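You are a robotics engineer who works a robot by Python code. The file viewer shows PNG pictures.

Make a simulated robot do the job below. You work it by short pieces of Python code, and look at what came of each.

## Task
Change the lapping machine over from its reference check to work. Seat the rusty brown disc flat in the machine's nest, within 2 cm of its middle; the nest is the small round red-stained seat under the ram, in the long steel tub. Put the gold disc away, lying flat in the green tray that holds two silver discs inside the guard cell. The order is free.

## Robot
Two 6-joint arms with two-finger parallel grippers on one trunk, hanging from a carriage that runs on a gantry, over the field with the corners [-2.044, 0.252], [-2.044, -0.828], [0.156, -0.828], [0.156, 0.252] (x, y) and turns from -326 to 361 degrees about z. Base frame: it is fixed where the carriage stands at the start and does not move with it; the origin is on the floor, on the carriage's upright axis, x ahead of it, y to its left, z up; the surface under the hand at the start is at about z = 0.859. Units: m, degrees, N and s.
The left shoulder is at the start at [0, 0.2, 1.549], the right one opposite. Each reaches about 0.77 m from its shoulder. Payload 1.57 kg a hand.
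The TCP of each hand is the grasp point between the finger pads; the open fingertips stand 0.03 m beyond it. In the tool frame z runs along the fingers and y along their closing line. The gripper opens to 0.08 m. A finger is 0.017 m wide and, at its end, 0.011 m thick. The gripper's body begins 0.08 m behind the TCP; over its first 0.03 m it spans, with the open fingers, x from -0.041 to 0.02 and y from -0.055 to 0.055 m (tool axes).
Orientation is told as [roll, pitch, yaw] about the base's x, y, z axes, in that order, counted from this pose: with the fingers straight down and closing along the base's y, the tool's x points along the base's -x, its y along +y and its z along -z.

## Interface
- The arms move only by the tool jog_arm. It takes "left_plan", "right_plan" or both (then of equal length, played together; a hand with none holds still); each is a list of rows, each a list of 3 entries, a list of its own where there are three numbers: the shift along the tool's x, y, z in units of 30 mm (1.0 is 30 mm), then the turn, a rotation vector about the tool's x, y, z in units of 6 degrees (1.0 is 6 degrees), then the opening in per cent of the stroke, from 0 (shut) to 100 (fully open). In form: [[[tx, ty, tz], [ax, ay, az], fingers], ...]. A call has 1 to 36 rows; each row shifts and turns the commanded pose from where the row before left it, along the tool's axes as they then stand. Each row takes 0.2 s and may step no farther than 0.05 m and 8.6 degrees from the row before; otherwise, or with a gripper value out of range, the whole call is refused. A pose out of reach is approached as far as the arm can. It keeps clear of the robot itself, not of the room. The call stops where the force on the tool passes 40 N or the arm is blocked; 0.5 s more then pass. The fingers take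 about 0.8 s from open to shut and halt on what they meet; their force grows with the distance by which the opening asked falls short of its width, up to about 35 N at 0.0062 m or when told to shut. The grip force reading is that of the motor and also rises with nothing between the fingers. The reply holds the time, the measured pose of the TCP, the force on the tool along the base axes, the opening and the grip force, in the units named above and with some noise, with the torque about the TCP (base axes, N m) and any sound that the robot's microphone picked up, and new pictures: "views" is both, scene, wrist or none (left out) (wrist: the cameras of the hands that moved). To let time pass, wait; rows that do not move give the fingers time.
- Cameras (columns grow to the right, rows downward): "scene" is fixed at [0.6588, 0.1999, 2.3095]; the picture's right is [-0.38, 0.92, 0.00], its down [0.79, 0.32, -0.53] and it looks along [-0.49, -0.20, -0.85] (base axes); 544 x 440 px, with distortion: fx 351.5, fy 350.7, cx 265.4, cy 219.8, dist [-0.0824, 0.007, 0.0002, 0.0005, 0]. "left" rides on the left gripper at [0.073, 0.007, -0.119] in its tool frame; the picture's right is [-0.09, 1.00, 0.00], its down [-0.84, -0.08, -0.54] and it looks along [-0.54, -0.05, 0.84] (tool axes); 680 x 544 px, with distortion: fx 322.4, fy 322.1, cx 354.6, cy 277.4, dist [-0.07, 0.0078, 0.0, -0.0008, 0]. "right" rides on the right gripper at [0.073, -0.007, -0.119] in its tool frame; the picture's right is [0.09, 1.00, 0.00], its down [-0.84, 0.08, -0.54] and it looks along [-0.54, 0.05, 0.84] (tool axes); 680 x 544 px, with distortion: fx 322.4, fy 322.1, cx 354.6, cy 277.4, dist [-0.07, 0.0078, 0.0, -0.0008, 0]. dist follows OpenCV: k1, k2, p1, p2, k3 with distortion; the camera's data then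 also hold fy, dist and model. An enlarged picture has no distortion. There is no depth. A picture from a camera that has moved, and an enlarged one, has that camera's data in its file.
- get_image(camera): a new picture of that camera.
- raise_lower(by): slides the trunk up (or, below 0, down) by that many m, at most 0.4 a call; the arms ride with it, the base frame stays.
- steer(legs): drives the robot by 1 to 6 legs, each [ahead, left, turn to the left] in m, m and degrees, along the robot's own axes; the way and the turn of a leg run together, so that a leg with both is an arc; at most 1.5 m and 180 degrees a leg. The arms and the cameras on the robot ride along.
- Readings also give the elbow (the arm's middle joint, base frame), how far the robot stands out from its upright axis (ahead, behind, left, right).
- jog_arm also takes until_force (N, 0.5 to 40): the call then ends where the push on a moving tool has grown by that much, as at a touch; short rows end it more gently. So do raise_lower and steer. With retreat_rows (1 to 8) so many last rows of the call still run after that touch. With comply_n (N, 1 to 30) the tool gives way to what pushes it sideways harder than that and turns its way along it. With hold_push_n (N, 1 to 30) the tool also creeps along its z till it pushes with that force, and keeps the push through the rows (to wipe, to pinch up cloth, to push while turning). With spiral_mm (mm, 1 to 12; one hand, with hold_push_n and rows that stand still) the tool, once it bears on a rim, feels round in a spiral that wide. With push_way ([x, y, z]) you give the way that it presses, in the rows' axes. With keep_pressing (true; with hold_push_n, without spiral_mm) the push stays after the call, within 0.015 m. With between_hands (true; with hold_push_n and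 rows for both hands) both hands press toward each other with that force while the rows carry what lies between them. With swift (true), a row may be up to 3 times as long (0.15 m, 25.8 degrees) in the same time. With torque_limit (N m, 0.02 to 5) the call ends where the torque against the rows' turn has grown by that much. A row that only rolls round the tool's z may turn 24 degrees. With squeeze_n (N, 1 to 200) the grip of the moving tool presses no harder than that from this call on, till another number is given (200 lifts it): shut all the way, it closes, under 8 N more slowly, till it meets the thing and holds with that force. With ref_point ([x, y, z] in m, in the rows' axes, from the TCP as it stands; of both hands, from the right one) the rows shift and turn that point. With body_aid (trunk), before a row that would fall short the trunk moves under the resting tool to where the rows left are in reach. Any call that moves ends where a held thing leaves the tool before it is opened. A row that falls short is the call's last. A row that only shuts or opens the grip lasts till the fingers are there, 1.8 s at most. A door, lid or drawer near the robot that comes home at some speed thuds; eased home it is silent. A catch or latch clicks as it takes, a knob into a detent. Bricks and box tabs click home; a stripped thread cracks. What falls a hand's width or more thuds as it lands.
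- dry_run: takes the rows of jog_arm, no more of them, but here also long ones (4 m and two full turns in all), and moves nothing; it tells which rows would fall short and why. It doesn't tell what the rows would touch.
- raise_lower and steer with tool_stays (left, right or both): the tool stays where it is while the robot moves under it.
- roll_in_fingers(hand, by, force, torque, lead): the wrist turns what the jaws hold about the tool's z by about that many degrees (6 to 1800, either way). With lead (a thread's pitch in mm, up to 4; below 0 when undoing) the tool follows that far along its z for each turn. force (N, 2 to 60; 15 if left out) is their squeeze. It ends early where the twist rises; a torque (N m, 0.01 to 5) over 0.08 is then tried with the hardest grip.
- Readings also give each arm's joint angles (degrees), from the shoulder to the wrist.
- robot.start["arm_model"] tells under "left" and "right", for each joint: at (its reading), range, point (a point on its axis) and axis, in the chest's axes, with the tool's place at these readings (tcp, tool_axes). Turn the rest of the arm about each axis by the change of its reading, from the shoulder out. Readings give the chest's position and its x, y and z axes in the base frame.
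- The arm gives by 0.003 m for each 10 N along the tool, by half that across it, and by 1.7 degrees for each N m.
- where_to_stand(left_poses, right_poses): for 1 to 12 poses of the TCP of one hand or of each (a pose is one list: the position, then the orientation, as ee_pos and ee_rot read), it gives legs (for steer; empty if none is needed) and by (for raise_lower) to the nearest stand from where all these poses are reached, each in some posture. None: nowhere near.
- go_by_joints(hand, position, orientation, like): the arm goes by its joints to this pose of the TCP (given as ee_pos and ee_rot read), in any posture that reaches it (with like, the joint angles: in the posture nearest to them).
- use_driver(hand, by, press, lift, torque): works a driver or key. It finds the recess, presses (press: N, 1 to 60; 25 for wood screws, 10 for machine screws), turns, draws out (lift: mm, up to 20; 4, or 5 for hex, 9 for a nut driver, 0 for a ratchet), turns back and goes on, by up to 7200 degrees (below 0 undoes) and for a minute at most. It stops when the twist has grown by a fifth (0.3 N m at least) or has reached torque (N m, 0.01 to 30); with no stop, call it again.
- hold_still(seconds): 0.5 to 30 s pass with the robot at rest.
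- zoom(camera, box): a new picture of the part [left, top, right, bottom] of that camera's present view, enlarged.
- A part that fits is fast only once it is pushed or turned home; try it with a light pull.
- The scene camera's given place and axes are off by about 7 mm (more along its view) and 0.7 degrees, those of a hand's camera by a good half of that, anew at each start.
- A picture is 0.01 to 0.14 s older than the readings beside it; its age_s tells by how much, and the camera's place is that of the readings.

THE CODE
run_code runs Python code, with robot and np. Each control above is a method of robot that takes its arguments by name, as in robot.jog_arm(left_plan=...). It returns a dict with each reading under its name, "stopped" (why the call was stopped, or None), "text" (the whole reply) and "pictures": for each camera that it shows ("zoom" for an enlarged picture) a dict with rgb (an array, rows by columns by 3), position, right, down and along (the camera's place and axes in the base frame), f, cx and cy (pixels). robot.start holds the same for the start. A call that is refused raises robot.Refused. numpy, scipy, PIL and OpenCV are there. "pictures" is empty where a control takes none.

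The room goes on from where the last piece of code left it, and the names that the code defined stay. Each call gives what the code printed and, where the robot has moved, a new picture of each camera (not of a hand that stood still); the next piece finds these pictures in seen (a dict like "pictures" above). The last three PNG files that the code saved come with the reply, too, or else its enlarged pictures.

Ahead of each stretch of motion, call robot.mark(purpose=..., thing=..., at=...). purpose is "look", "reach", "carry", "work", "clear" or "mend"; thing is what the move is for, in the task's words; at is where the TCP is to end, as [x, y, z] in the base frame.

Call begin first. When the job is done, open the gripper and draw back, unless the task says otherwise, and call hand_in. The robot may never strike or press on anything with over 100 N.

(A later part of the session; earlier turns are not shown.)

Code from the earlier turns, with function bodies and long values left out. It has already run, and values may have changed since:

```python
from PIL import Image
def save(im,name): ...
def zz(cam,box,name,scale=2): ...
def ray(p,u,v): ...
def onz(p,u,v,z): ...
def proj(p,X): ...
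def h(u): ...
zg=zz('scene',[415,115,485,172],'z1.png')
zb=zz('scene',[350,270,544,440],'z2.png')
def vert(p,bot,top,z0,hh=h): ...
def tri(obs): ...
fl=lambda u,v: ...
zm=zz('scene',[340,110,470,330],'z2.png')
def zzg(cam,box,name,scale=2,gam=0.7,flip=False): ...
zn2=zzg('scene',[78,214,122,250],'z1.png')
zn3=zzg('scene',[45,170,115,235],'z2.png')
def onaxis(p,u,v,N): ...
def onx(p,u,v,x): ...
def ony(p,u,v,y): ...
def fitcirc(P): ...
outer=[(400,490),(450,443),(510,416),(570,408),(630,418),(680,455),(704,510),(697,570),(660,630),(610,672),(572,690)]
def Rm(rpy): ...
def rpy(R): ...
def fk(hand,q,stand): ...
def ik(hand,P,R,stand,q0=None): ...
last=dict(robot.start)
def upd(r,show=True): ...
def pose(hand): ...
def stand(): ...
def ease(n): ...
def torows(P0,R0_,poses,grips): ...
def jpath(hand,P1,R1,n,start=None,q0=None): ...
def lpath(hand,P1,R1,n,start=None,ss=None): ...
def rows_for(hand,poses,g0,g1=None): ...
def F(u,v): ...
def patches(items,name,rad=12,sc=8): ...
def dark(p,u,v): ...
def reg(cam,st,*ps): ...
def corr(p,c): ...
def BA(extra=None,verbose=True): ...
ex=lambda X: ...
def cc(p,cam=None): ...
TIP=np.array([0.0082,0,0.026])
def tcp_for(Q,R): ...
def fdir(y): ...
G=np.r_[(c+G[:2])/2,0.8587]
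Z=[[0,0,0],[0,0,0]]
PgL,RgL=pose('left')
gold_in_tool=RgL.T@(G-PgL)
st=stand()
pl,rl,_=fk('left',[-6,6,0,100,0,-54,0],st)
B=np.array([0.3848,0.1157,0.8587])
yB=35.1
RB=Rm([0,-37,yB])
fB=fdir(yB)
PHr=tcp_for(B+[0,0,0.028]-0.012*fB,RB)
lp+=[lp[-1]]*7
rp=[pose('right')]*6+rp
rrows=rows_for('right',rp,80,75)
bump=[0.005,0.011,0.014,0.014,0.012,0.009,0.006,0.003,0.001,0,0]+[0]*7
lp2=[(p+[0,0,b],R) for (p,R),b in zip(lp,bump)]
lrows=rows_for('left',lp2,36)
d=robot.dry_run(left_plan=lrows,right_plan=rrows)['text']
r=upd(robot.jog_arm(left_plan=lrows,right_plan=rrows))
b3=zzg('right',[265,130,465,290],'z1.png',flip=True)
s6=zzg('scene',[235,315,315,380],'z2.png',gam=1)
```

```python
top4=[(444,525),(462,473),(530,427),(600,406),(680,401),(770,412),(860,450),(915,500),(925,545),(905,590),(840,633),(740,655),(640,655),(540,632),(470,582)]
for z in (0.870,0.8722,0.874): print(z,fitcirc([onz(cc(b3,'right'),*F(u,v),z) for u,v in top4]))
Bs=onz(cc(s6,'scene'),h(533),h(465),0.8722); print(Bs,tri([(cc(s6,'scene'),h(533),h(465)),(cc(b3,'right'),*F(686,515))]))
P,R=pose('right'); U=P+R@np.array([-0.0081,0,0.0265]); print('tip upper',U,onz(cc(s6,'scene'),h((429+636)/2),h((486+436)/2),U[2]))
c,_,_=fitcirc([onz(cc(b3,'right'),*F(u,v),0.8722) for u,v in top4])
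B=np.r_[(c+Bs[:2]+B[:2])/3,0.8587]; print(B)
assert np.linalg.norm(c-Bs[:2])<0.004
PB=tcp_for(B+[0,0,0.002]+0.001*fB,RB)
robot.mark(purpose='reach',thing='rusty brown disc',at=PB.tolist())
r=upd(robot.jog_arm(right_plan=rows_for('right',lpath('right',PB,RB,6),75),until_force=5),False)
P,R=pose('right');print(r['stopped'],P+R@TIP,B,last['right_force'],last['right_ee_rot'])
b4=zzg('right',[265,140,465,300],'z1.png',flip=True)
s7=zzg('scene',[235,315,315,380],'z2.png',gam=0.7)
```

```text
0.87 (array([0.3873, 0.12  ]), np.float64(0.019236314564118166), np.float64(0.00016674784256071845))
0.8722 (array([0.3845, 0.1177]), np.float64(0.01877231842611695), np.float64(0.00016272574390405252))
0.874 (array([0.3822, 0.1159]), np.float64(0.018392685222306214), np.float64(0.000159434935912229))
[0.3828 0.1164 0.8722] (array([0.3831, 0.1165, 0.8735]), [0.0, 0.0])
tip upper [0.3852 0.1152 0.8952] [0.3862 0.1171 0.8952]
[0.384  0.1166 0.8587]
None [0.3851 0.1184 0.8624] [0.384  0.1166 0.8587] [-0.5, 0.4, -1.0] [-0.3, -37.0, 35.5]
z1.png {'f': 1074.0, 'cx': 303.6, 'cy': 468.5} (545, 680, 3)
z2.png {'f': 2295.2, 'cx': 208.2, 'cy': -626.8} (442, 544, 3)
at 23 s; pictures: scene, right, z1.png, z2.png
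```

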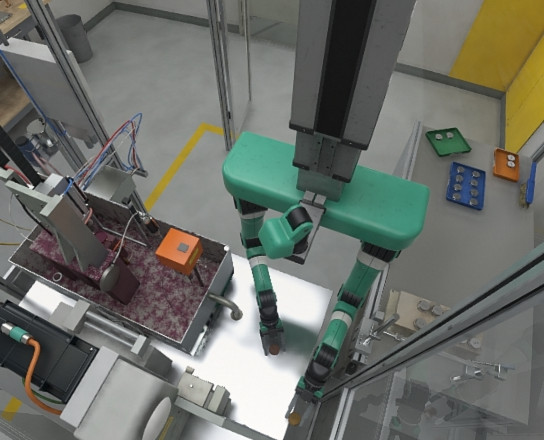

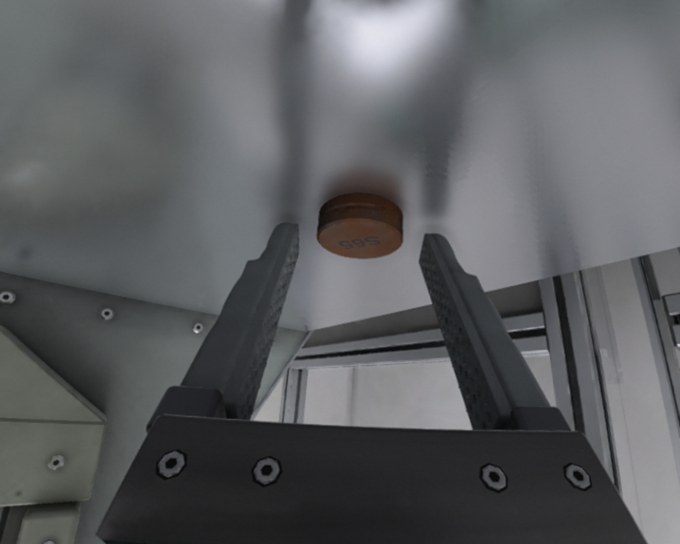

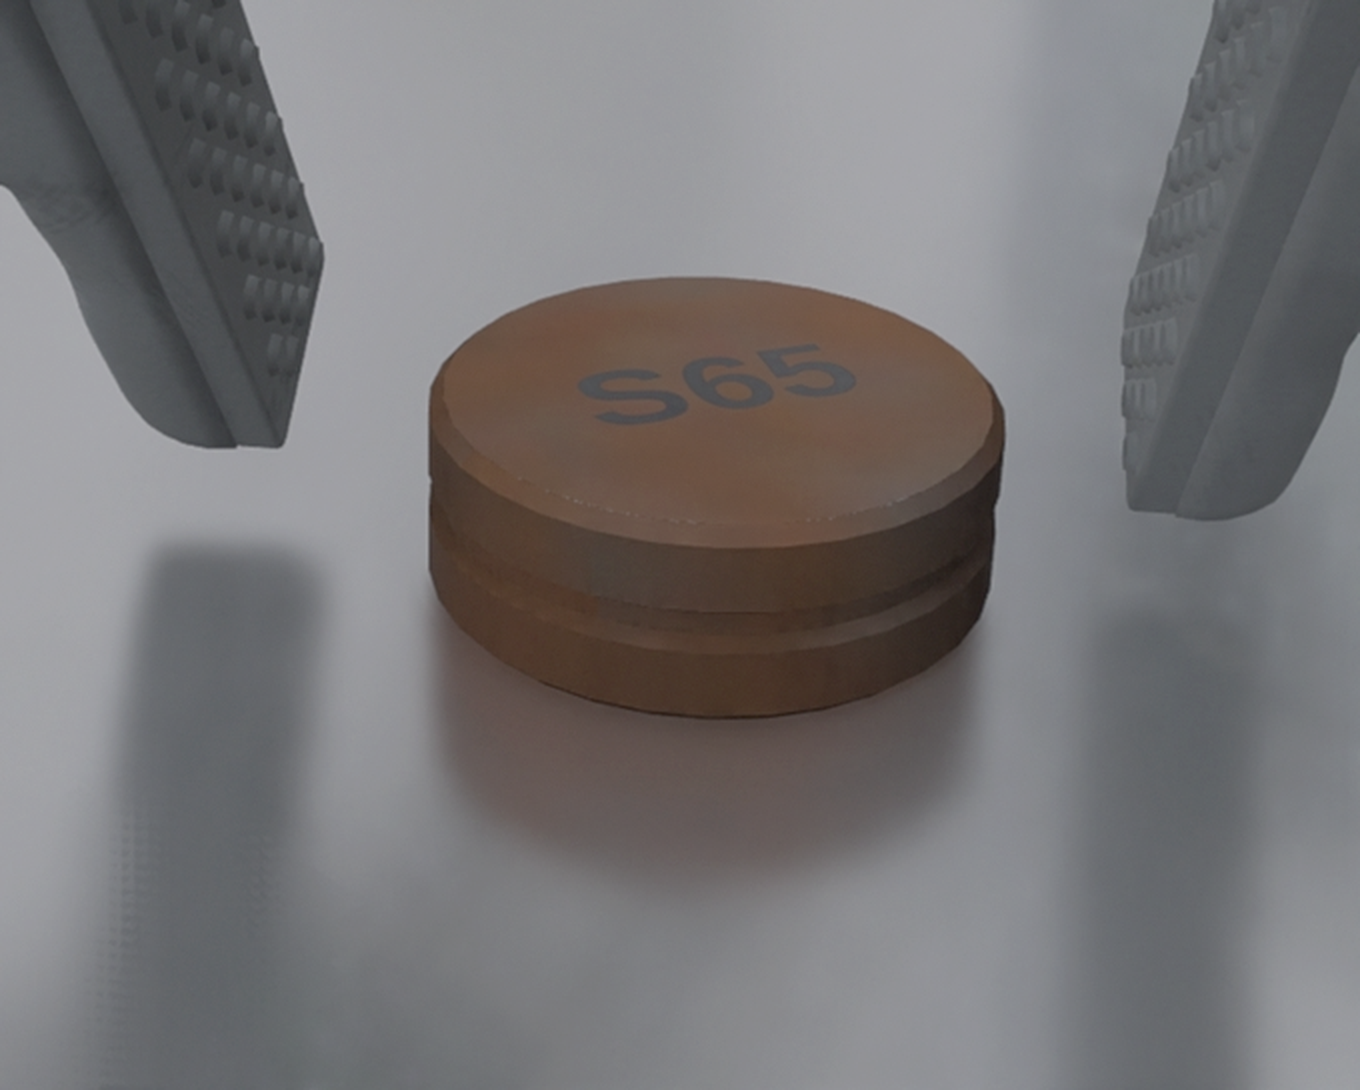

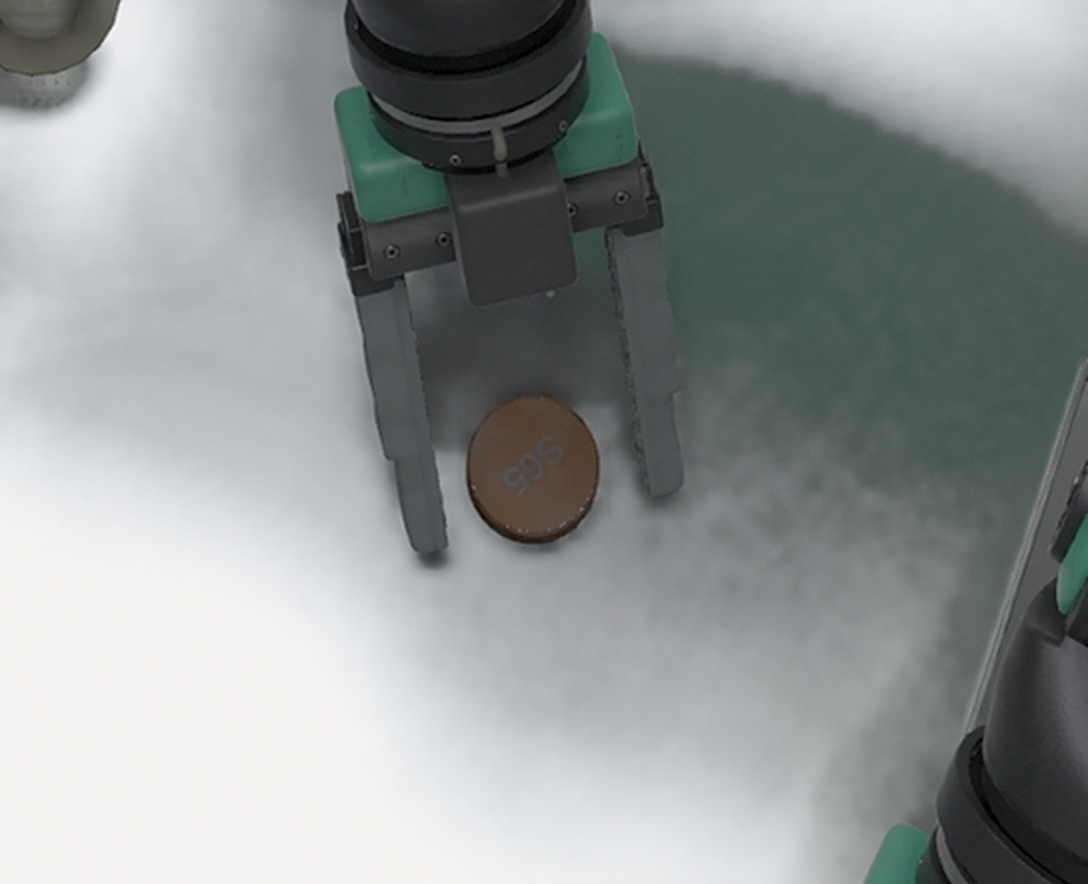

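```python
P,R=pose('right'); d=(R.T@(-0.002*fB+[0,0,-0.001])/0.03).tolist()
r=upd(robot.jog_arm(right_plan=[[d,[0,0,0],66],Z+[57],Z+[48],Z+[36],Z+[36]],squeeze_n=20),False)
P,R=pose('right');print(r['stopped'],last['right_grip_width'],last['right_finger_force'],last['right_force'],P+R@TIP,last['right_ee_rot'])
b5=zzg('right',[265,140,465,300],'z1.png',flip=True)
s8=zzg('scene',[235,315,315,380],'z2.png',gam=0.7)
```

```text
None 0.0395 17.3 [1.1, 0.0, 0.8] [0.3831 0.1179 0.8607] [-0.2, -36.8, 35.5]
z1.png {'f': 1074.0, 'cx': 303.6, 'cy': 468.5} (545, 680, 3)
z2.png {'f': 2295.2, 'cx': 208.2, 'cy': -626.8} (442, 544, 3)
at 25 s; pictures: scene, right, z1.png, z2.png
```

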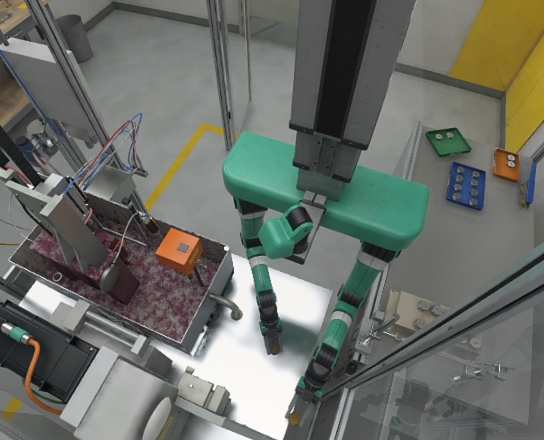

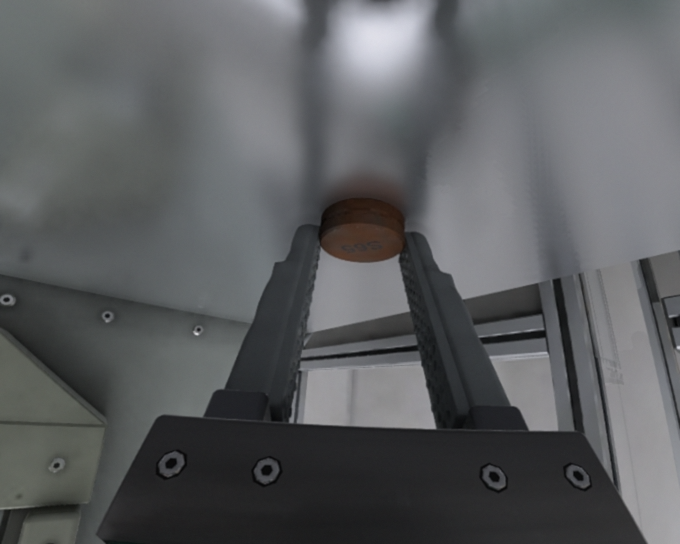

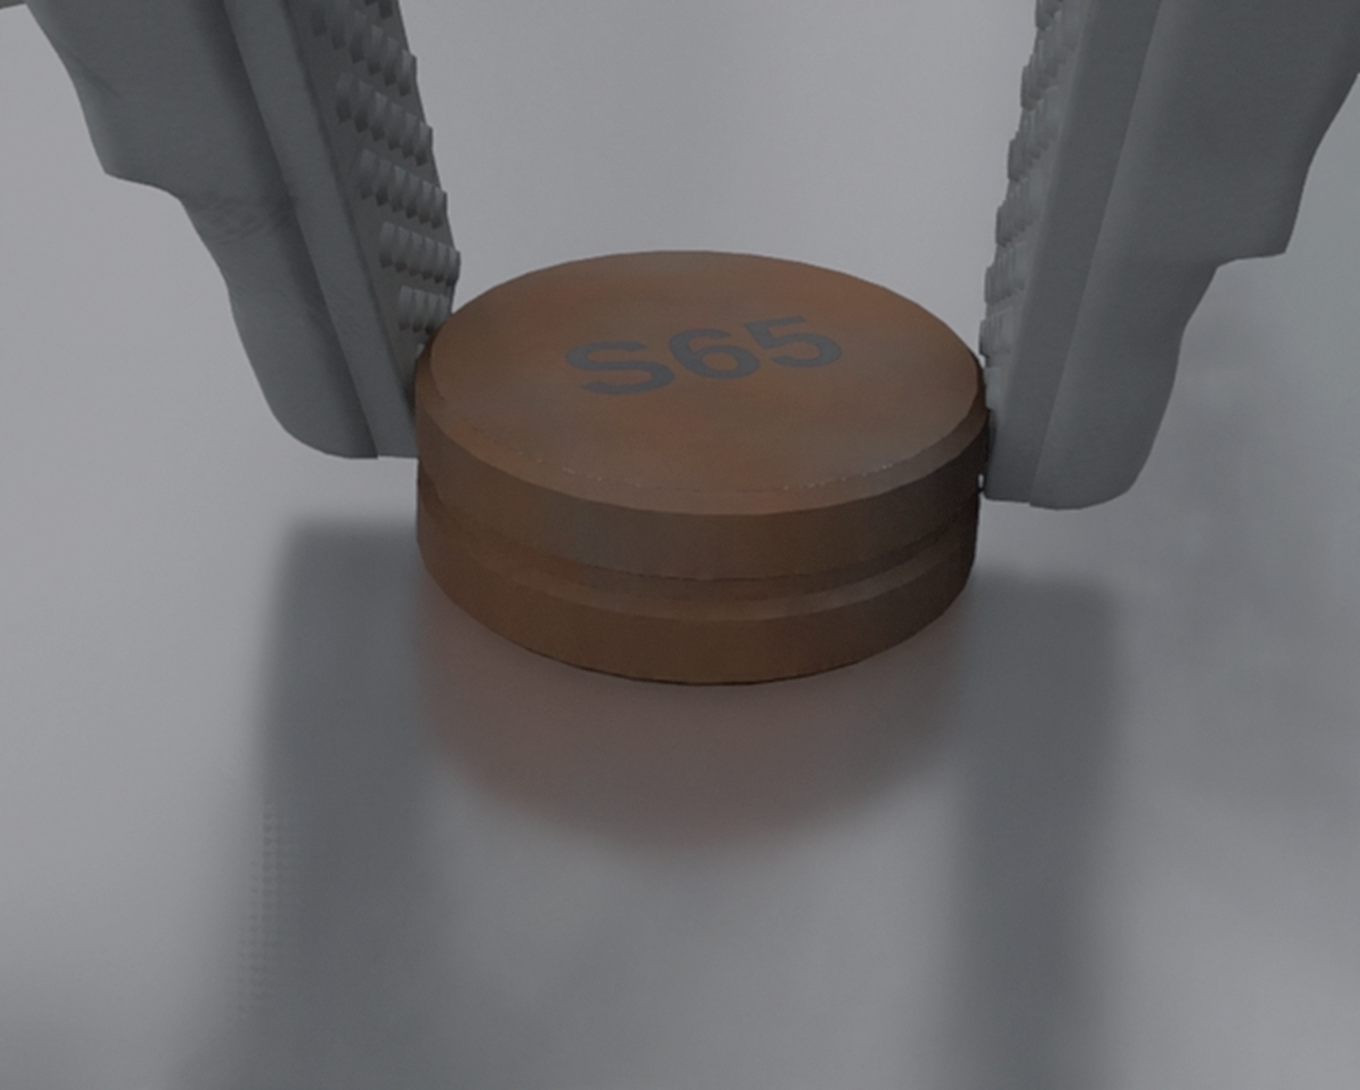

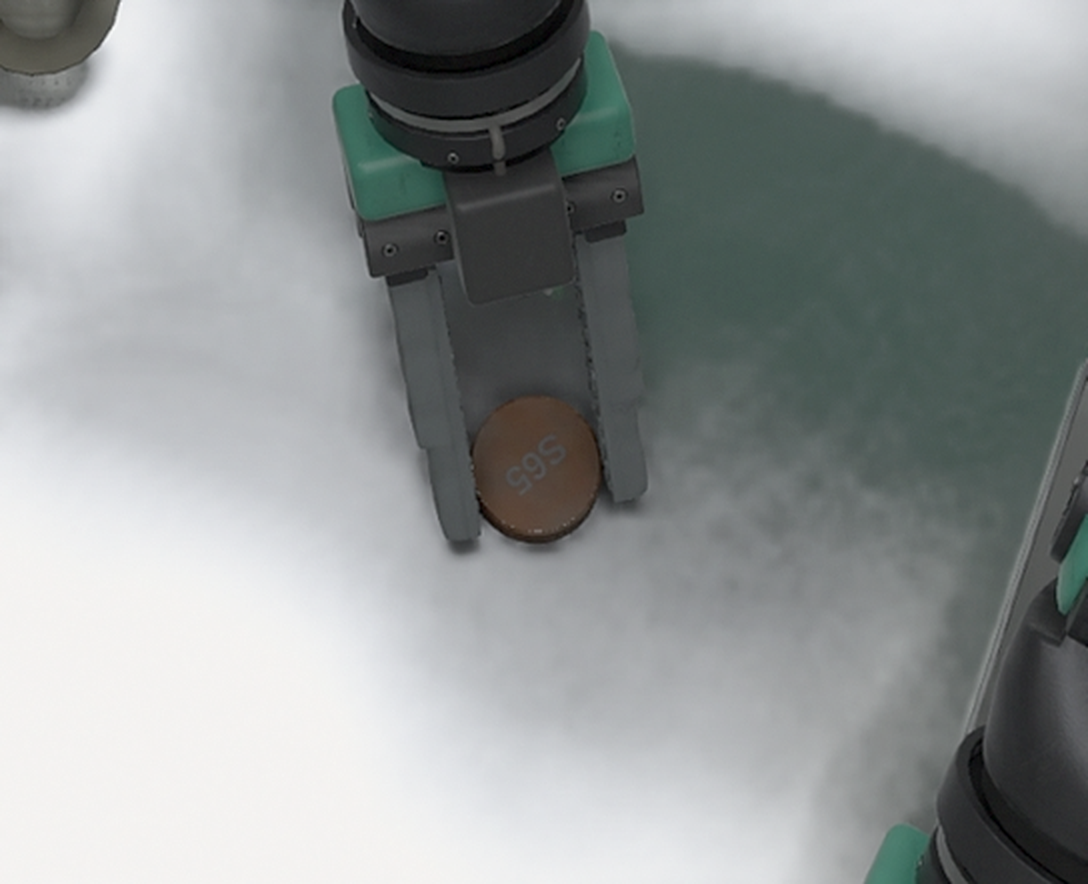

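```python
PgR,RgR=pose('right'); Bn=np.array([0.3835,0.1178,0.8587]); brown_in_tool=RgR.T@(Bn-PgR); print(brown_in_tool,gold_in_tool)
zt1=zzg('scene',[432,128,457,143],'z1.png',gam=0.8)
zt2=zzg('scene',[385,185,435,255],'z2.png',gam=0.8)
zt3=zzg('scene',[170,0,400,200],'z3.png',gam=0.8)
```

```text
[ 0.0091 -0.0003  0.0278] [0.0109 0.0002 0.0256]
z1.png {'f': 4983.0, 'cx': -2336.1, 'cy': 1451.4} (442, 544, 3)
z2.png {'f': 2170.6, 'cx': -635.0, 'cy': 219.6} (442, 544, 3)
z3.png {'f': 735.0, 'cx': 228.5, 'cy': 483.0} (442, 544, 3)
at 25 s; pictures: z1.png, z2.png, z3.png
```

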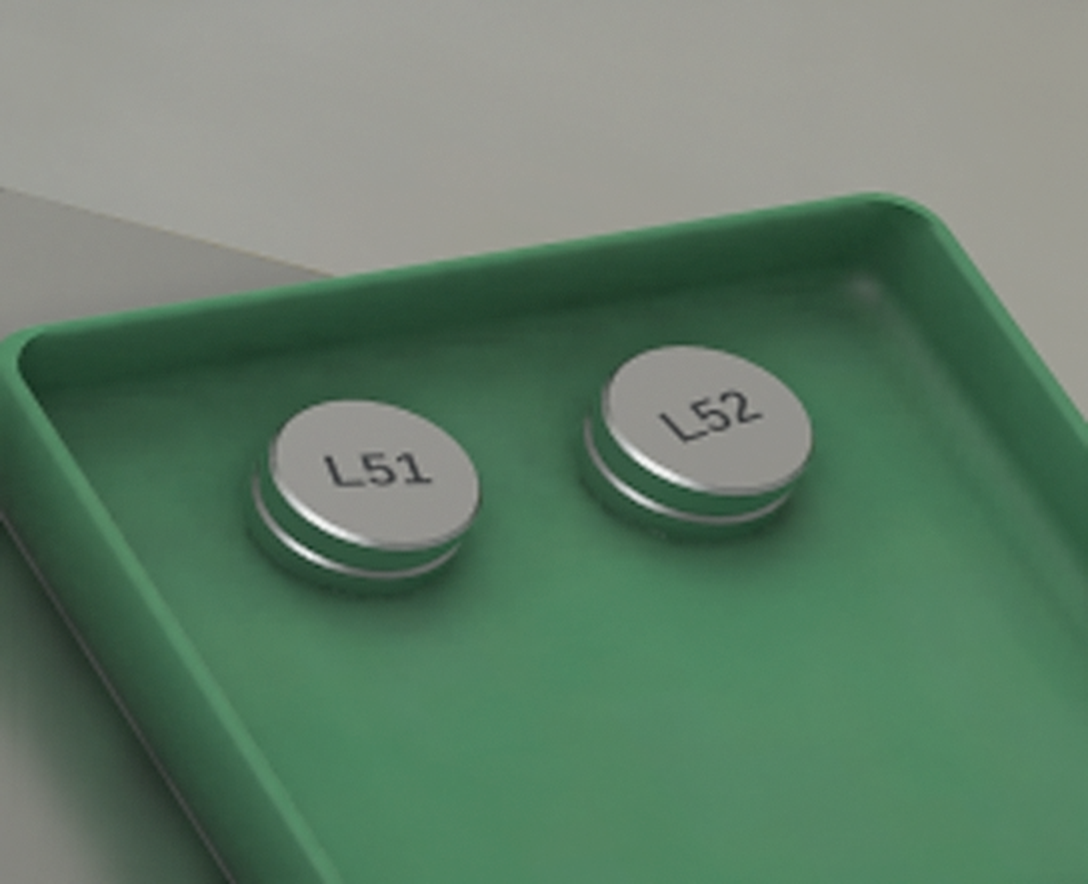

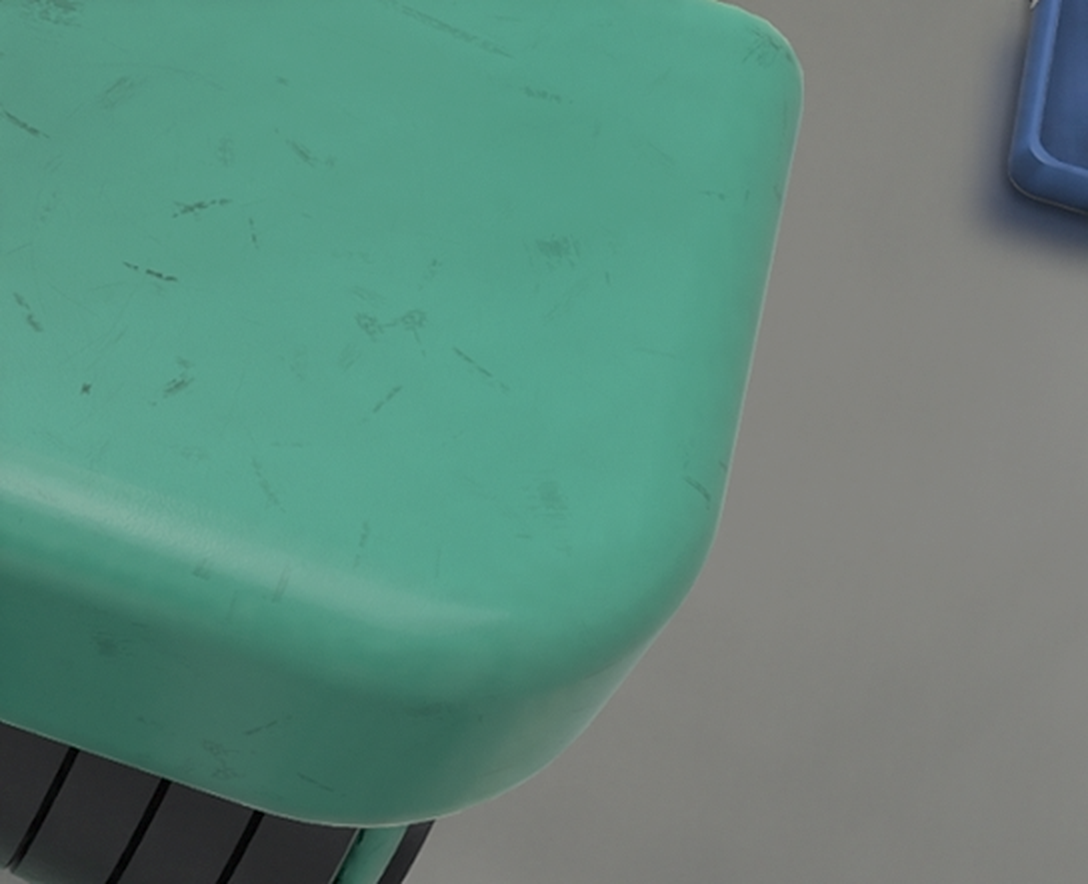

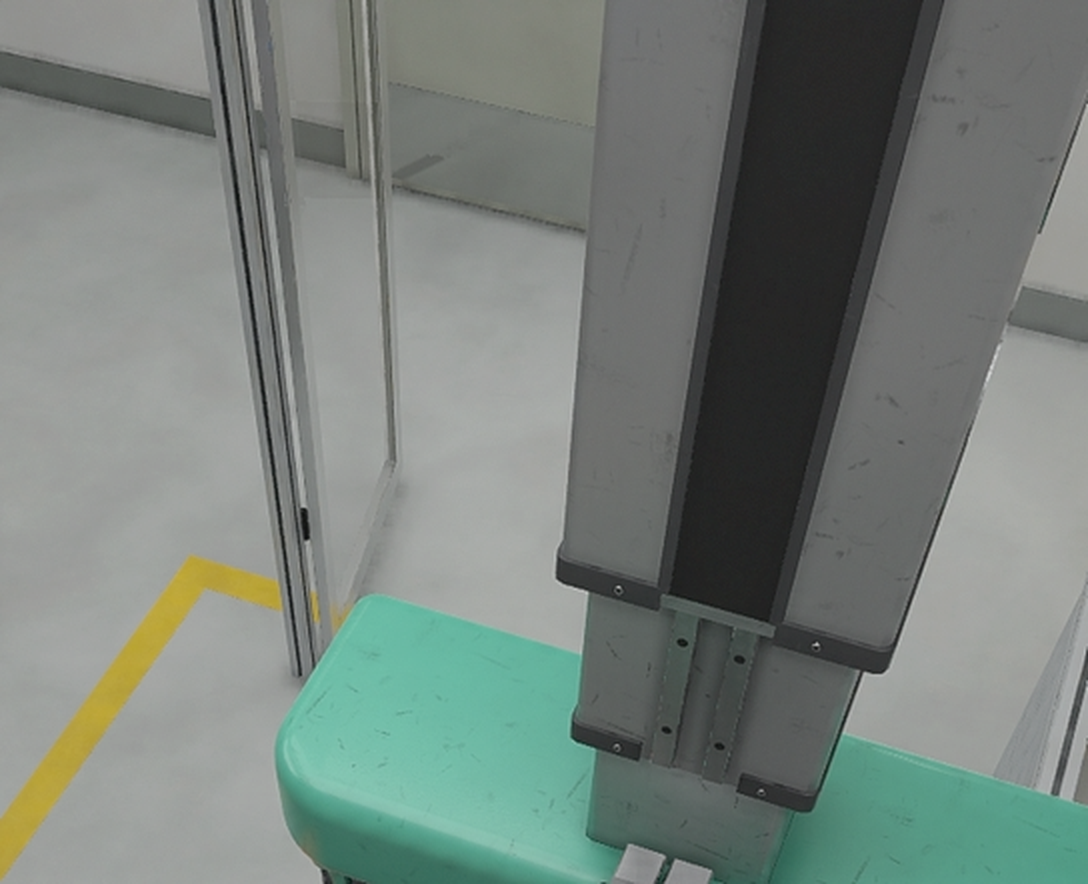

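```python
l51=[(275,460),(283,428),(310,407),(350,400),(400,408),(448,437),(475,475),(477,510),(455,535),(410,543),(360,535),(310,507),(285,483)]
for z in (0.75,0.8,0.85,0.9,0.95):
    print(z,fitcirc([onz(cc(zt1,'scene'),h(u),h(v),z) for u,v in l51]),onz(cc(zg),h(570),h(480),z-0.014))
for y in (0.46,0.48): print('sign',[ony(cc(zm),h(u),h(v),y) for u,v in [(594,360),(578,450),(556,493),(513,548),(537,452)]])
print('panel foot',onz(cc(zm),h(303),h(825),0),onz(cc(zm),h(422),h(408),0))
print('rod',[ony(cc(zb,'scene'),h(u),h(v),0.445) for u,v in [(140,335),(287,222)]])
print('door post',onz(cc(zt3,'scene'),h(303),h(677),0))
for z in (1.04,1.045): print('nest',z,fitcirc([onz(cc(zn2),h(u),h(v),z) for u,v in outer]))
print('rim',onz(cc(zn3),h(590),h(285),1.095),onz(cc(zn3),h(1088),h(468),1.095))
```

```text
0.75 (array([-1.2074,  0.5956]), np.float64(0.021134762085174775), np.float64(0.0004858632432946172)) [-1.1768  0.6886  0.736 ]
0.8 (array([-1.1475,  0.5828]), np.float64(0.020454536662301643), np.float64(0.00047022566342549537)) [-1.1184  0.6729  0.786 ]
0.85 (array([-1.0876,  0.57  ]), np.float64(0.019774311239461204), np.float64(0.0004545880835563984)) [-1.06    0.6572  0.836 ]
0.9 (array([-1.0277,  0.5571]), np.float64(0.01909408581659881), np.float64(0.00043895050368737985)) [-1.0016  0.6416  0.886 ]
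0.95 (array([-0.9678,  0.5443]), np.float64(0.0184138603937482), np.float64(0.0004233129238183246)) [-0.9433  0.6259  0.936 ]
sign [array([-0.3231,  0.46  ,  1.1581]), array([-0.1965,  0.46  ,  1.1728]), array([-0.1751,  0.46  ,  1.1228]), array([-0.1855,  0.46  ,  0.9842]), array([-0.3131,  0.46  ,  0.9909])]
sign [array([-0.3974,  0.48  ,  1.071 ]), array([-0.2612,  0.48  ,  1.0868]), array([-0.2382,  0.48  ,  1.0329]), array([-0.2494,  0.48  ,  0.8837]), array([-0.3866,  0.48  ,  0.891 ])]
panel foot [-0.1491  0.4296  0.    ] [-1.0591  0.4242  0.    ]
rod [array([0.207 , 0.445 , 0.8429]), array([0.2289, 0.445 , 1.2586])]
door post [-1.1902 -0.9248  0.    ]
nest 1.04 (array([ 0.2783, -0.7166]), np.float64(0.030258248292192248), np.float64(0.0002779032117234241))
nest 1.045 (array([ 0.2798, -0.713 ]), np.float64(0.030138509590889682), np.float64(0.00027680348614312966))
rim [ 0.1316 -0.8898  1.095 ] [ 0.1304 -0.6964  1.095 ]
at 25 s; pictures: none, as the robot has not moved
```

```python
def leg(a,b):
    th=np.radians(b[2]-a[2]); c,s=np.cos(np.radians(a[2])),np.sin(np.radians(a[2]))
    d=np.array([[c,s],[-s,c]])@(np.array(b[:2])-a[:2])
    V=np.eye(2) if abs(th)<1e-6 else np.array([[np.sin(th),np.cos(th)-1],[1-np.cos(th),np.sin(th)]])/th
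    v=np.linalg.solve(V,d); return [float(v[0]),float(v[1]),float(np.degrees(th))]
def along(a,l,s):
    th=np.radians(l[2]*s); c,sn=np.cos(np.radians(a[2])),np.sin(np.radians(a[2]))
    V=np.eye(2) if abs(th)<1e-6 else np.array([[np.sin(th),np.cos(th)-1],[1-np.cos(th),np.sin(th)]])/th
    return np.r_[np.array(a[:2])+np.array([[c,-sn],[sn,c]])@V@(np.array(l[:2])*s),a[2]+l[2]*s]
st=stand(); qr=[-12,-2,0,108,0,-54,0]; ql=last['left_joint angles']
way=[[st[0],st[1],st[3]],[-0.58,0.02,0],[-0.80,0.18,90]]
legs=[leg(np.array(a),np.array(b)) for a,b in zip(way,way[1:])];print(legs)
for a,l in zip(way,legs):
    for s in np.linspace(0,1,9):
        b=along(a,l,s); S_=[b[0],b[1],1.52,b[2]]
        print(b,*[(lambda p,R,_:p+R@np.array([0,0,0.045]))(*fk(hd,q,S_)) for hd,q in (('left',ql),('right',qr))])
```

```text
[[-0.6839065993426248, -0.09874976970641171, 0.1088618500778896], [-0.047123889803846984, 0.29845130209103043, 90.0]]
[ 0.104   0.1181 -0.1089] [0.6123 0.2635 1.0894] [0.5644 0.0156 1.0826]
[ 0.0185  0.1059 -0.0953] [0.5267 0.2514 1.0894] [0.4789 0.0035 1.0826]
[-0.067   0.0937 -0.0816] [0.4412 0.2393 1.0894] [ 0.3934 -0.0086  1.0826]
[-0.1525  0.0815 -0.068 ] [0.3556 0.2272 1.0894] [ 0.3079 -0.0208  1.0826]
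[-0.238   0.0692 -0.0544] [0.2701 0.2151 1.0894] [ 0.2224 -0.0329  1.0826]
[-0.3235  0.0569 -0.0408] [0.1846 0.2029 1.0894] [ 0.137  -0.0451  1.0826]
[-0.409   0.0446 -0.0272] [0.099  0.1907 1.0894] [ 0.0515 -0.0572  1.0826]
[-0.4945  0.0323 -0.0136] [0.0135 0.1786 1.0894] [-0.034  -0.0694  1.0826]
[-0.58  0.02  0.  ] [-0.072   0.1663  1.0894] [-0.1195 -0.0817  1.0826]
[-0.58  0.02  0.  ] [-0.072   0.1663  1.0894] [-0.1195 -0.0817  1.0826]
[-0.5895  0.0565 11.25  ] [-0.1198  0.2991  1.0894] [-0.118   0.0466  1.0826]
[-0.6059  0.0904 22.5   ] [-0.1926  0.42    1.0894] [-0.1415  0.1727  1.0826]
[-0.6287  0.1205 33.75  ] [-0.2876  0.5244  1.0894] [-0.1893  0.2918  1.0826]
[-0.6569  0.1456 45.    ] [-0.4011  0.6082  1.0894] [-0.2593  0.3993  1.0826]
[-0.6894  0.1646 56.25  ] [-0.5288  0.6683  1.0894] [-0.349   0.4911  1.0826]
[-0.725  0.177 67.5  ] [-0.6658  0.7023  1.0894] [-0.4548  0.5636  1.0826]
[-0.7624  0.1822 78.75  ] [-0.8068  0.709   1.0894] [-0.5728  0.6141  1.0826]
[-0.8   0.18 90.  ] [-0.9463  0.688   1.0894] [-0.6983  0.6405  1.0826]
at 25 s; pictures: none, as the robot has not moved
```

```python
way=[[st[0],st[1],st[3]],[-0.76,-0.10,5],[-0.78,0.18,90]]
legs=[leg(np.array(a),np.array(b)) for a,b in zip(way,way[1:])];print(legs)
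for a,l in zip(way,legs):
    for s in np.linspace(0,1,9):
        b=along(a,l,s); S_=[b[0],b[1],1.52,b[2]]
        print(b,*[(lambda p,R,_:p+R@np.array([0,0,0.045]))(*fk(hd,q,S_)) for hd,q in (('left',ql),('right',qr))],fk('right',qr,S_)[2][3])
pr,rr,_=fk('right',qr,st)
rp=jpath('right',pr,rr,10); bump=[0.005,0.009,0.009,0.007,0.005,0.003,0.002,0,0,0]
rp=[(p+[0,0,b],R) for (p,R),b in zip(rp,bump)]
for p,R in rp: print(p,p+R@np.array([0.073,-0.007,-0.119]))
rrows=rows_for('right',rp,30);print(robot.dry_run(right_plan=rrows)['text'])
```

```text
[[-0.8728085762818779, -0.181094226965879, 5.10886185007789], [0.211823126692136, 0.22388406851118864, 85.0]]
[ 0.104   0.1181 -0.1089] [0.6123 0.2635 1.0894] [0.5644 0.0156 1.0826] [ 0.126  -0.0768  1.2162]
[-0.005   0.0951  0.5297] [0.5016 0.2461 1.0894] [ 0.4565 -0.0023  1.0826] [ 0.0191 -0.0996  1.2162]
[-0.1138  0.0708  1.1684] [0.3911 0.2275 1.0894] [ 0.3488 -0.0214  1.0826] [-0.0875 -0.1235  1.2162]
[-0.2222  0.0454  1.807 ] [0.2809 0.2076 1.0894] [ 0.2413 -0.0417  1.0826] [-0.1938 -0.1487  1.2162]
[-0.3304  0.0187  2.4456] [0.1709 0.1866 1.0894] [ 0.134  -0.0632  1.0826] [-0.2998 -0.175   1.2162]
[-0.4383 -0.0092  3.0842] [0.0611 0.1643 1.0894] [ 0.027  -0.0859  1.0826] [-0.4055 -0.2026  1.2162]
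[-0.5459 -0.0383  3.7228] [-0.0485  0.1407  1.0894] [-0.0797 -0.1098  1.0826] [-0.5109 -0.2313  1.2162]
[-0.6531 -0.0685  4.3614] [-0.1577  0.116   1.0894] [-0.1862 -0.1349  1.0826] [-0.616  -0.2611  1.2162]
[-0.76 -0.1   5.  ] [-0.2667  0.0901  1.0894] [-0.2923 -0.1611  1.0826] [-0.7208 -0.2922  1.2162]
[-0.76 -0.1   5.  ] [-0.2667  0.0901  1.0894] [-0.2923 -0.1611  1.0826] [-0.7208 -0.2922  1.2162]
[-0.739  -0.0678 15.625 ] [-0.2892  0.21    1.0894] [-0.2681 -0.0416  1.0826] [-0.665  -0.2494  1.2162]
[-0.7243 -0.0322 26.25  ] [-0.3334  0.3237  1.0894] [-0.2663  0.0803  1.0826] [-0.6181 -0.1971  1.2162]
[-0.7164  0.0054 36.875 ] [-0.3978  0.4273  1.0894] [-0.287   0.2005  1.0826] [-0.5816 -0.137   1.2162]
[-0.7156  0.0439 47.5   ] [-0.4803  0.5173  1.0894] [-0.3295  0.3148  1.0826] [-0.5568 -0.0713  1.2162]
[-0.7218  0.0818 58.125 ] [-0.5779  0.5905  1.0894] [-0.3923  0.4193  1.0826] [-0.5446 -0.0021  1.2162]
[-0.735  0.118 68.75 ] [-0.6873  0.6445  1.0894] [-0.4733  0.5104  1.0826] [-0.5453  0.0682  1.2162]
[-0.7546  0.1511 79.375 ] [-0.8048  0.6774  1.0894] [-0.5698  0.585   1.0826] [-0.559   0.1371  1.2162]
[-0.78  0.18 90.  ] [-0.9263  0.688   1.0894] [-0.6783  0.6405  1.0826] [-0.5852  0.2023  1.2162]
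right [-35.9 -11.5   0.   92.7  -0.5 -44.4   0.6] 0.0 [-12.  -2.   0. 108.  -0. -54.   0.] 0.0
[0.3808 0.1116 0.895 ] [0.2778 0.0318 0.9457]
[0.3947 0.108  0.9091] [0.2884 0.031  0.957 ]
[0.4147 0.1012 0.9242] [0.3038 0.0284 0.9682]
[0.4381 0.0905 0.941 ] [0.322  0.0233 0.9802]
[0.4623 0.0761 0.96  ] [0.341  0.0155 0.994 ]
[0.4847 0.0589 0.9795] [0.3588 0.0053 1.0082]
[0.5036 0.0408 0.9987] [ 0.374  -0.006   1.0224]
[0.5178 0.0245 1.0136] [ 0.3856 -0.0165  1.0331]
[0.5266 0.0127 1.0251] [ 0.3928 -0.0242  1.0419]
[0.5297 0.0082 1.0294] [ 0.3954 -0.0272  1.0451]
every row is in reach
at 25 s; pictures: scene
```

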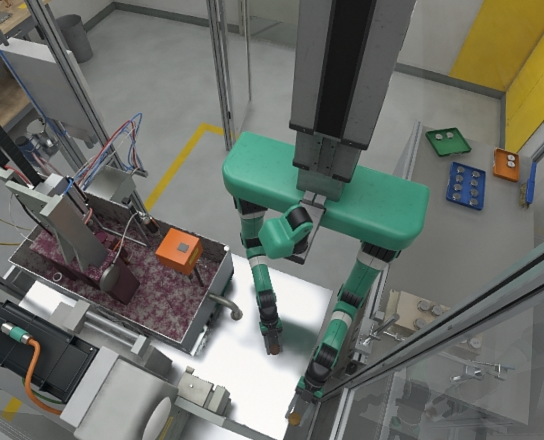

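```python
robot.mark(purpose='carry',thing='rusty brown disc',at=(pr+[0,0,0.08]).tolist())
r=upd(robot.jog_arm(right_plan=rrows),False); print(r['stopped'],last['right_grip_width'],last['right_finger_force'])
assert not r['stopped'] and last['right_grip_width']>0.036
r=upd(robot.raise_lower(by=0.08),False); print(r['stopped'])
assert not r['stopped']
robot.mark(purpose='carry',thing='gold disc',at=[-1.01,0.64,0.91])
st=stand()
r=upd(robot.steer(legs=[leg(np.array([st[0],st[1],st[3]]),np.array([-0.86,-0.10,5]))]))
R3=robot.get_image(camera='right')['pictures']['right']; L3=robot.get_image(camera='left')['pictures']['left']
print(proj(R3,[0.279,-0.715,1.15]),proj(L3,[0.279,-0.715,1.15]))
Image.fromarray(R3['rgb'][::-1,::-1]).resize((1360,1088),Image.LANCZOS).save('z1.png')
Image.fromarray(L3['rgb'][::-1,::-1]).resize((1360,1088),Image.LANCZOS).save('z2.png')
```

```text
None 0.0395 17.4
None
time_s: 34.3
left_ee_pos: [-0.3954, 0.0901, 1.1157]
left_ee_rot: [-0.1, -52.0, -0.5]
left_force: [-0.1, 0.4, -2.2]
left_ft_torque: [-0.01, -0.01, 0.0]
left_grip_width: 0.039
left_finger_force: 20.7
left_joint angles: [-5.9, 5.6, 0.0, 100.5, 0.3, -53.9, -0.3]
left_elbow: [-0.807, 0.0947, 1.2202]
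right_ee_pos: [-0.4178, -0.1758, 1.1085]
right_ee_rot: [-0.1, -52.1, 17.7]
right_force: [-0.1, 0.3, -1.7]
right_ft_torque: [0.02, 0.01, -0.02]
right_grip_width: 0.0395
right_finger_force: 17.4
right_joint angles: [-11.4, -2.2, 0.0, 108.3, 0.5, -54.0, -0.7]
right_elbow: [-0.8106, -0.2954, 1.2153]
trunk travel left (down, up): [-0.518, 0.118]
robot x, y, heading: [-0.8489, -0.1052, 5.6]
stands out: [0.503, 0.094, 0.269, 0.274]
chest position: [-0.851, -0.1048, 1.5189]
chest axes: [[0.9954, 0.0961, -0.001], [-0.0961, 0.9954, -0.0001], [0.001, 0.0002, 1.0]]
[-16.375  290.0151] [ 85.7585 331.5544]
at 34 s; pictures: scene, right, left, z1.png, z2.png
```

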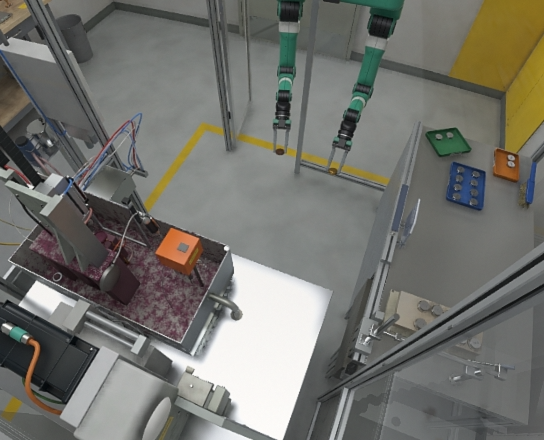

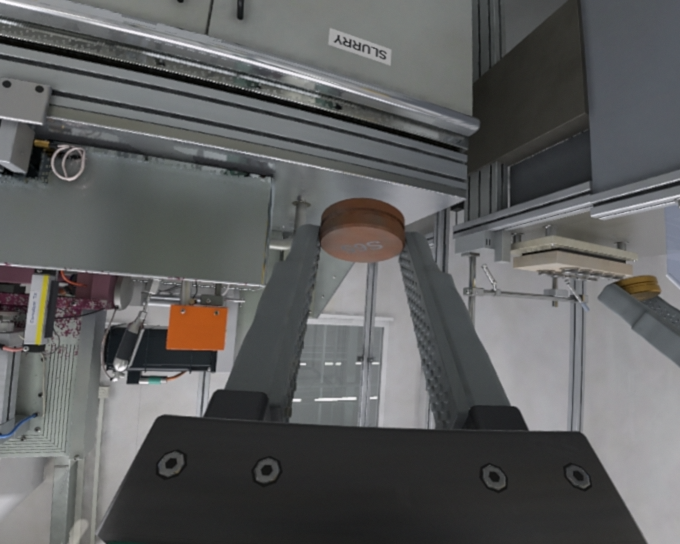

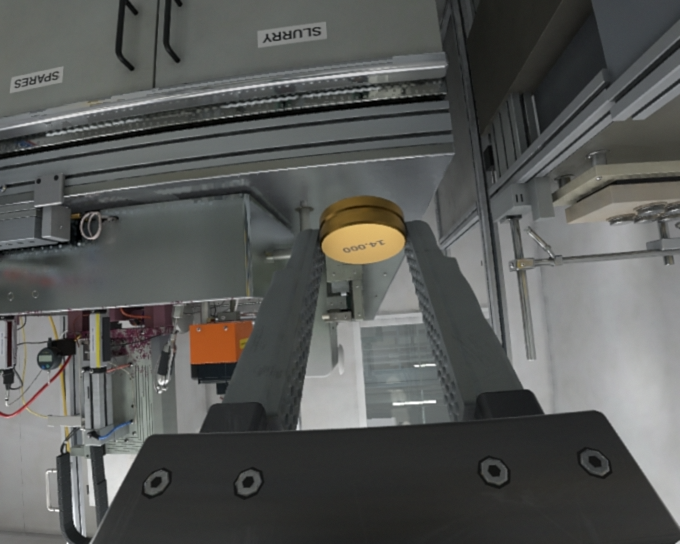

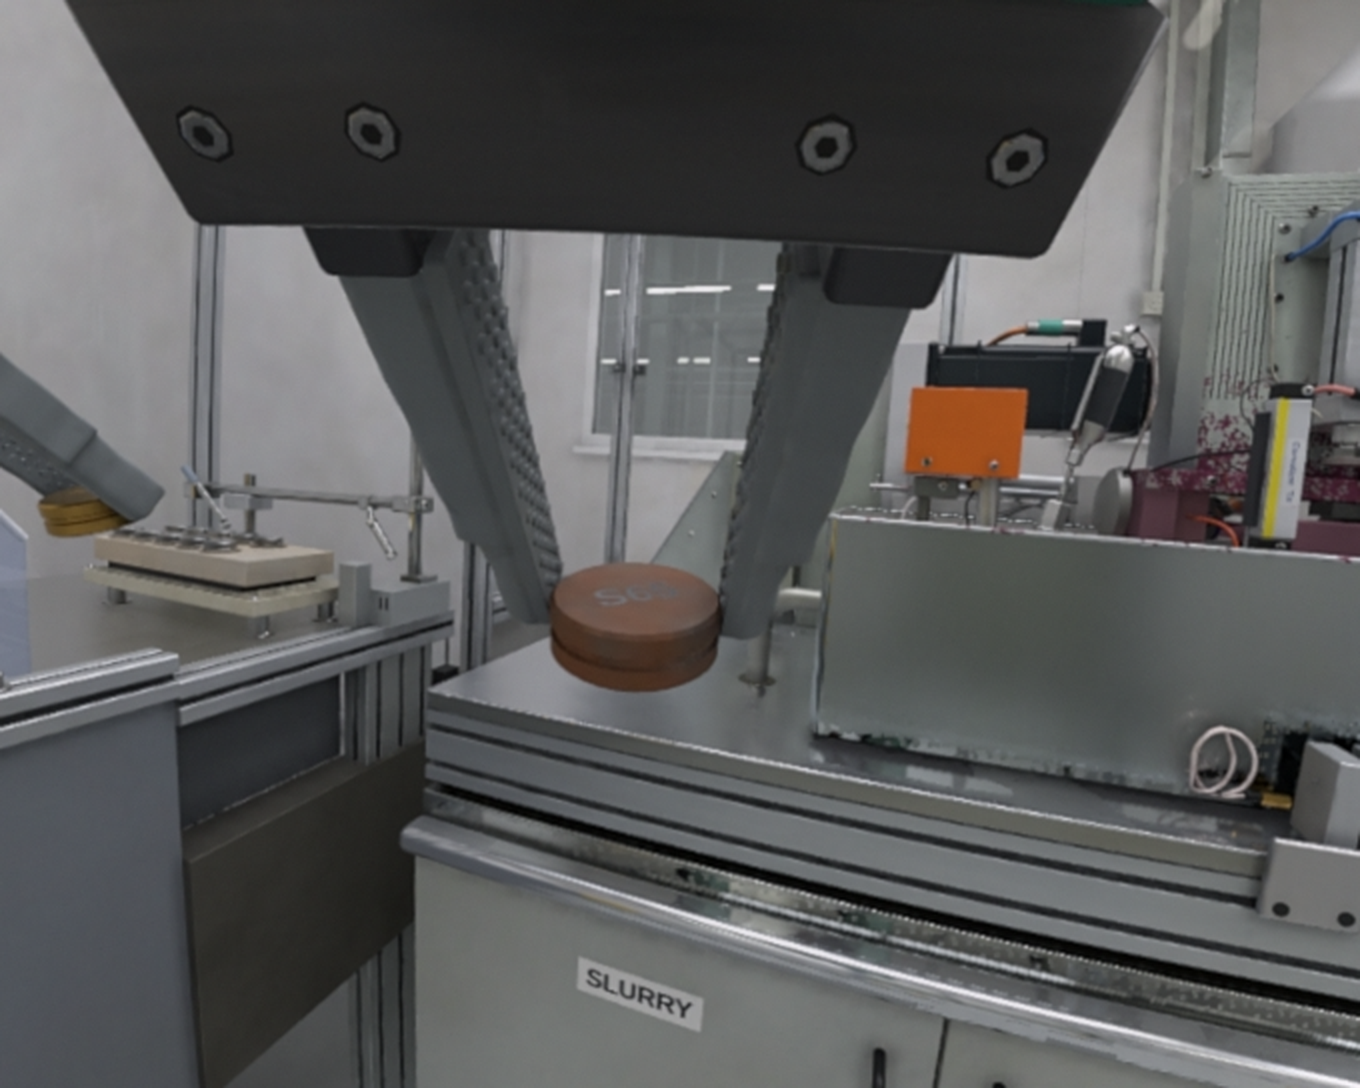

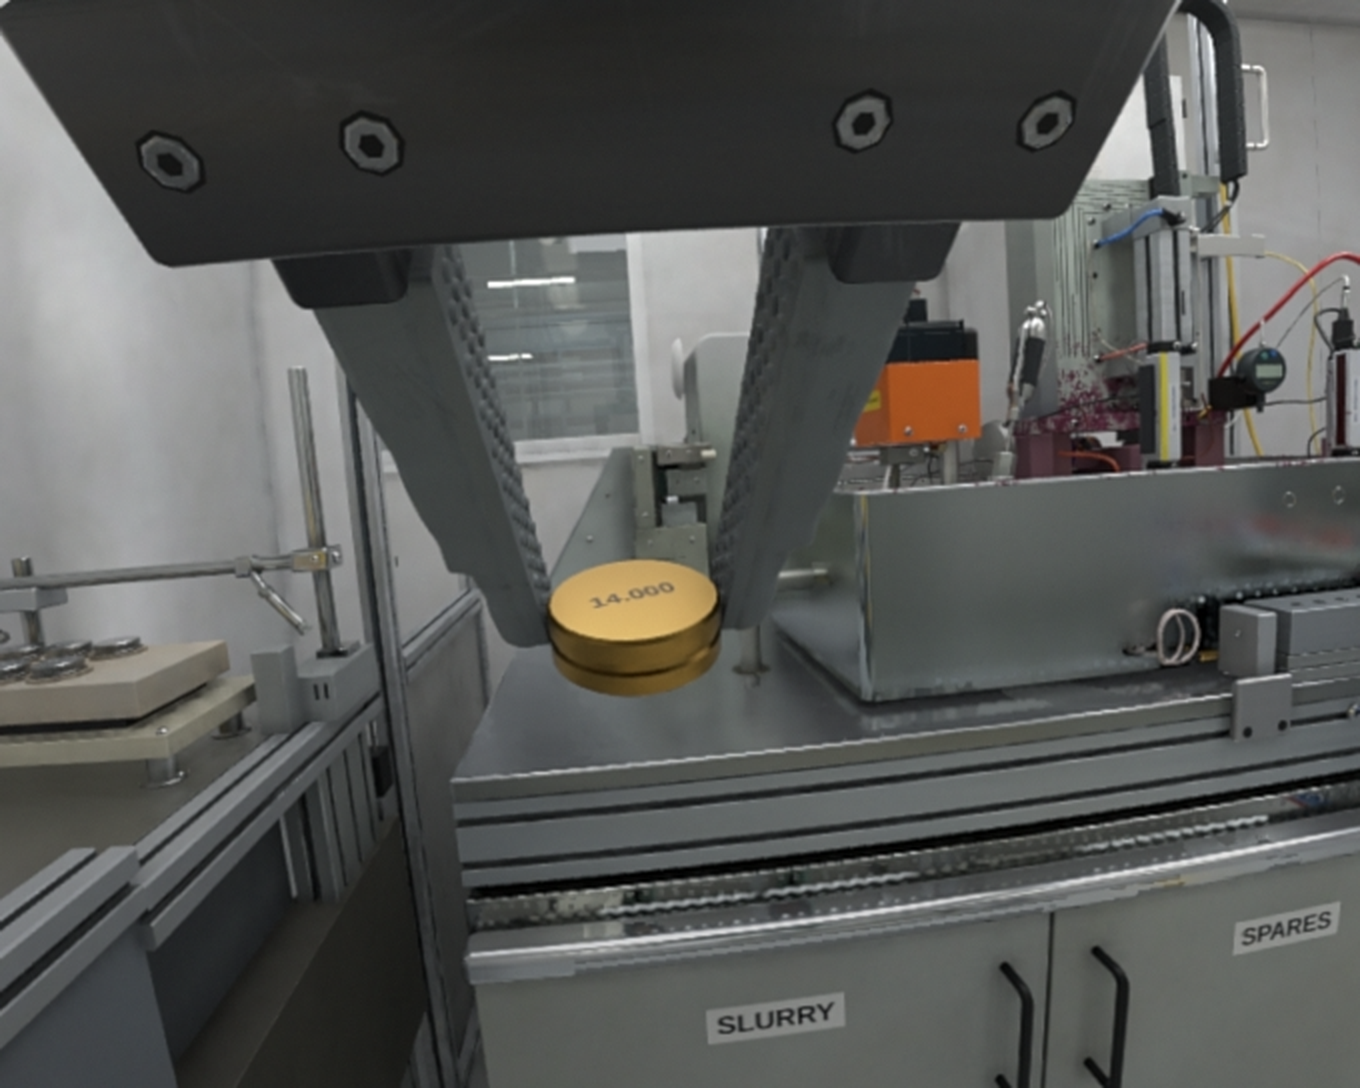

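```python
m1=zzg('left',[0,280,190,450],'z1.png',flip=True,gam=0.8)
m2=zzg('right',[0,250,240,450],'z2.png',flip=True,gam=0.8)
m3=zzg('scene',[255,80,385,185],'z3.png',gam=0.8)
print('rod top',tri([(cc(L3,'left'),*fl(297,368)),(cc(zb,'scene'),h(287),h(222))]))
print('rail end',tri([(cc(L3,'left'),*fl(133,850)),(cc(R3,'right'),*fl(178,657)),(cc(zm),h(441),h(597))]))
print('sign corner',tri([(cc(R3,'right'),*fl(27,533)),(cc(zm),h(556),h(493))]))
```

```text
z1.png {'f': 928.1, 'cx': 1147.6, 'cy': -7.9} (545, 680, 3)
z2.png {'f': 788.1, 'cx': 962.4, 'cy': 74.2} (545, 680, 3)
z3.png {'f': 1430.2, 'cx': 44.5, 'cy': 583.7} (442, 544, 3)
rod top (array([0.2396, 0.4379, 1.2828]), [0.0015, 0.0015])
rail end (array([-0.1384,  0.4113,  0.9157]), [0.0027, 0.0035, 0.0013])
sign corner (array([-0.2357,  0.4794,  1.0382]), [0.0011, 0.0011])
at 34 s; pictures: z1.png, z2.png, z3.png
```

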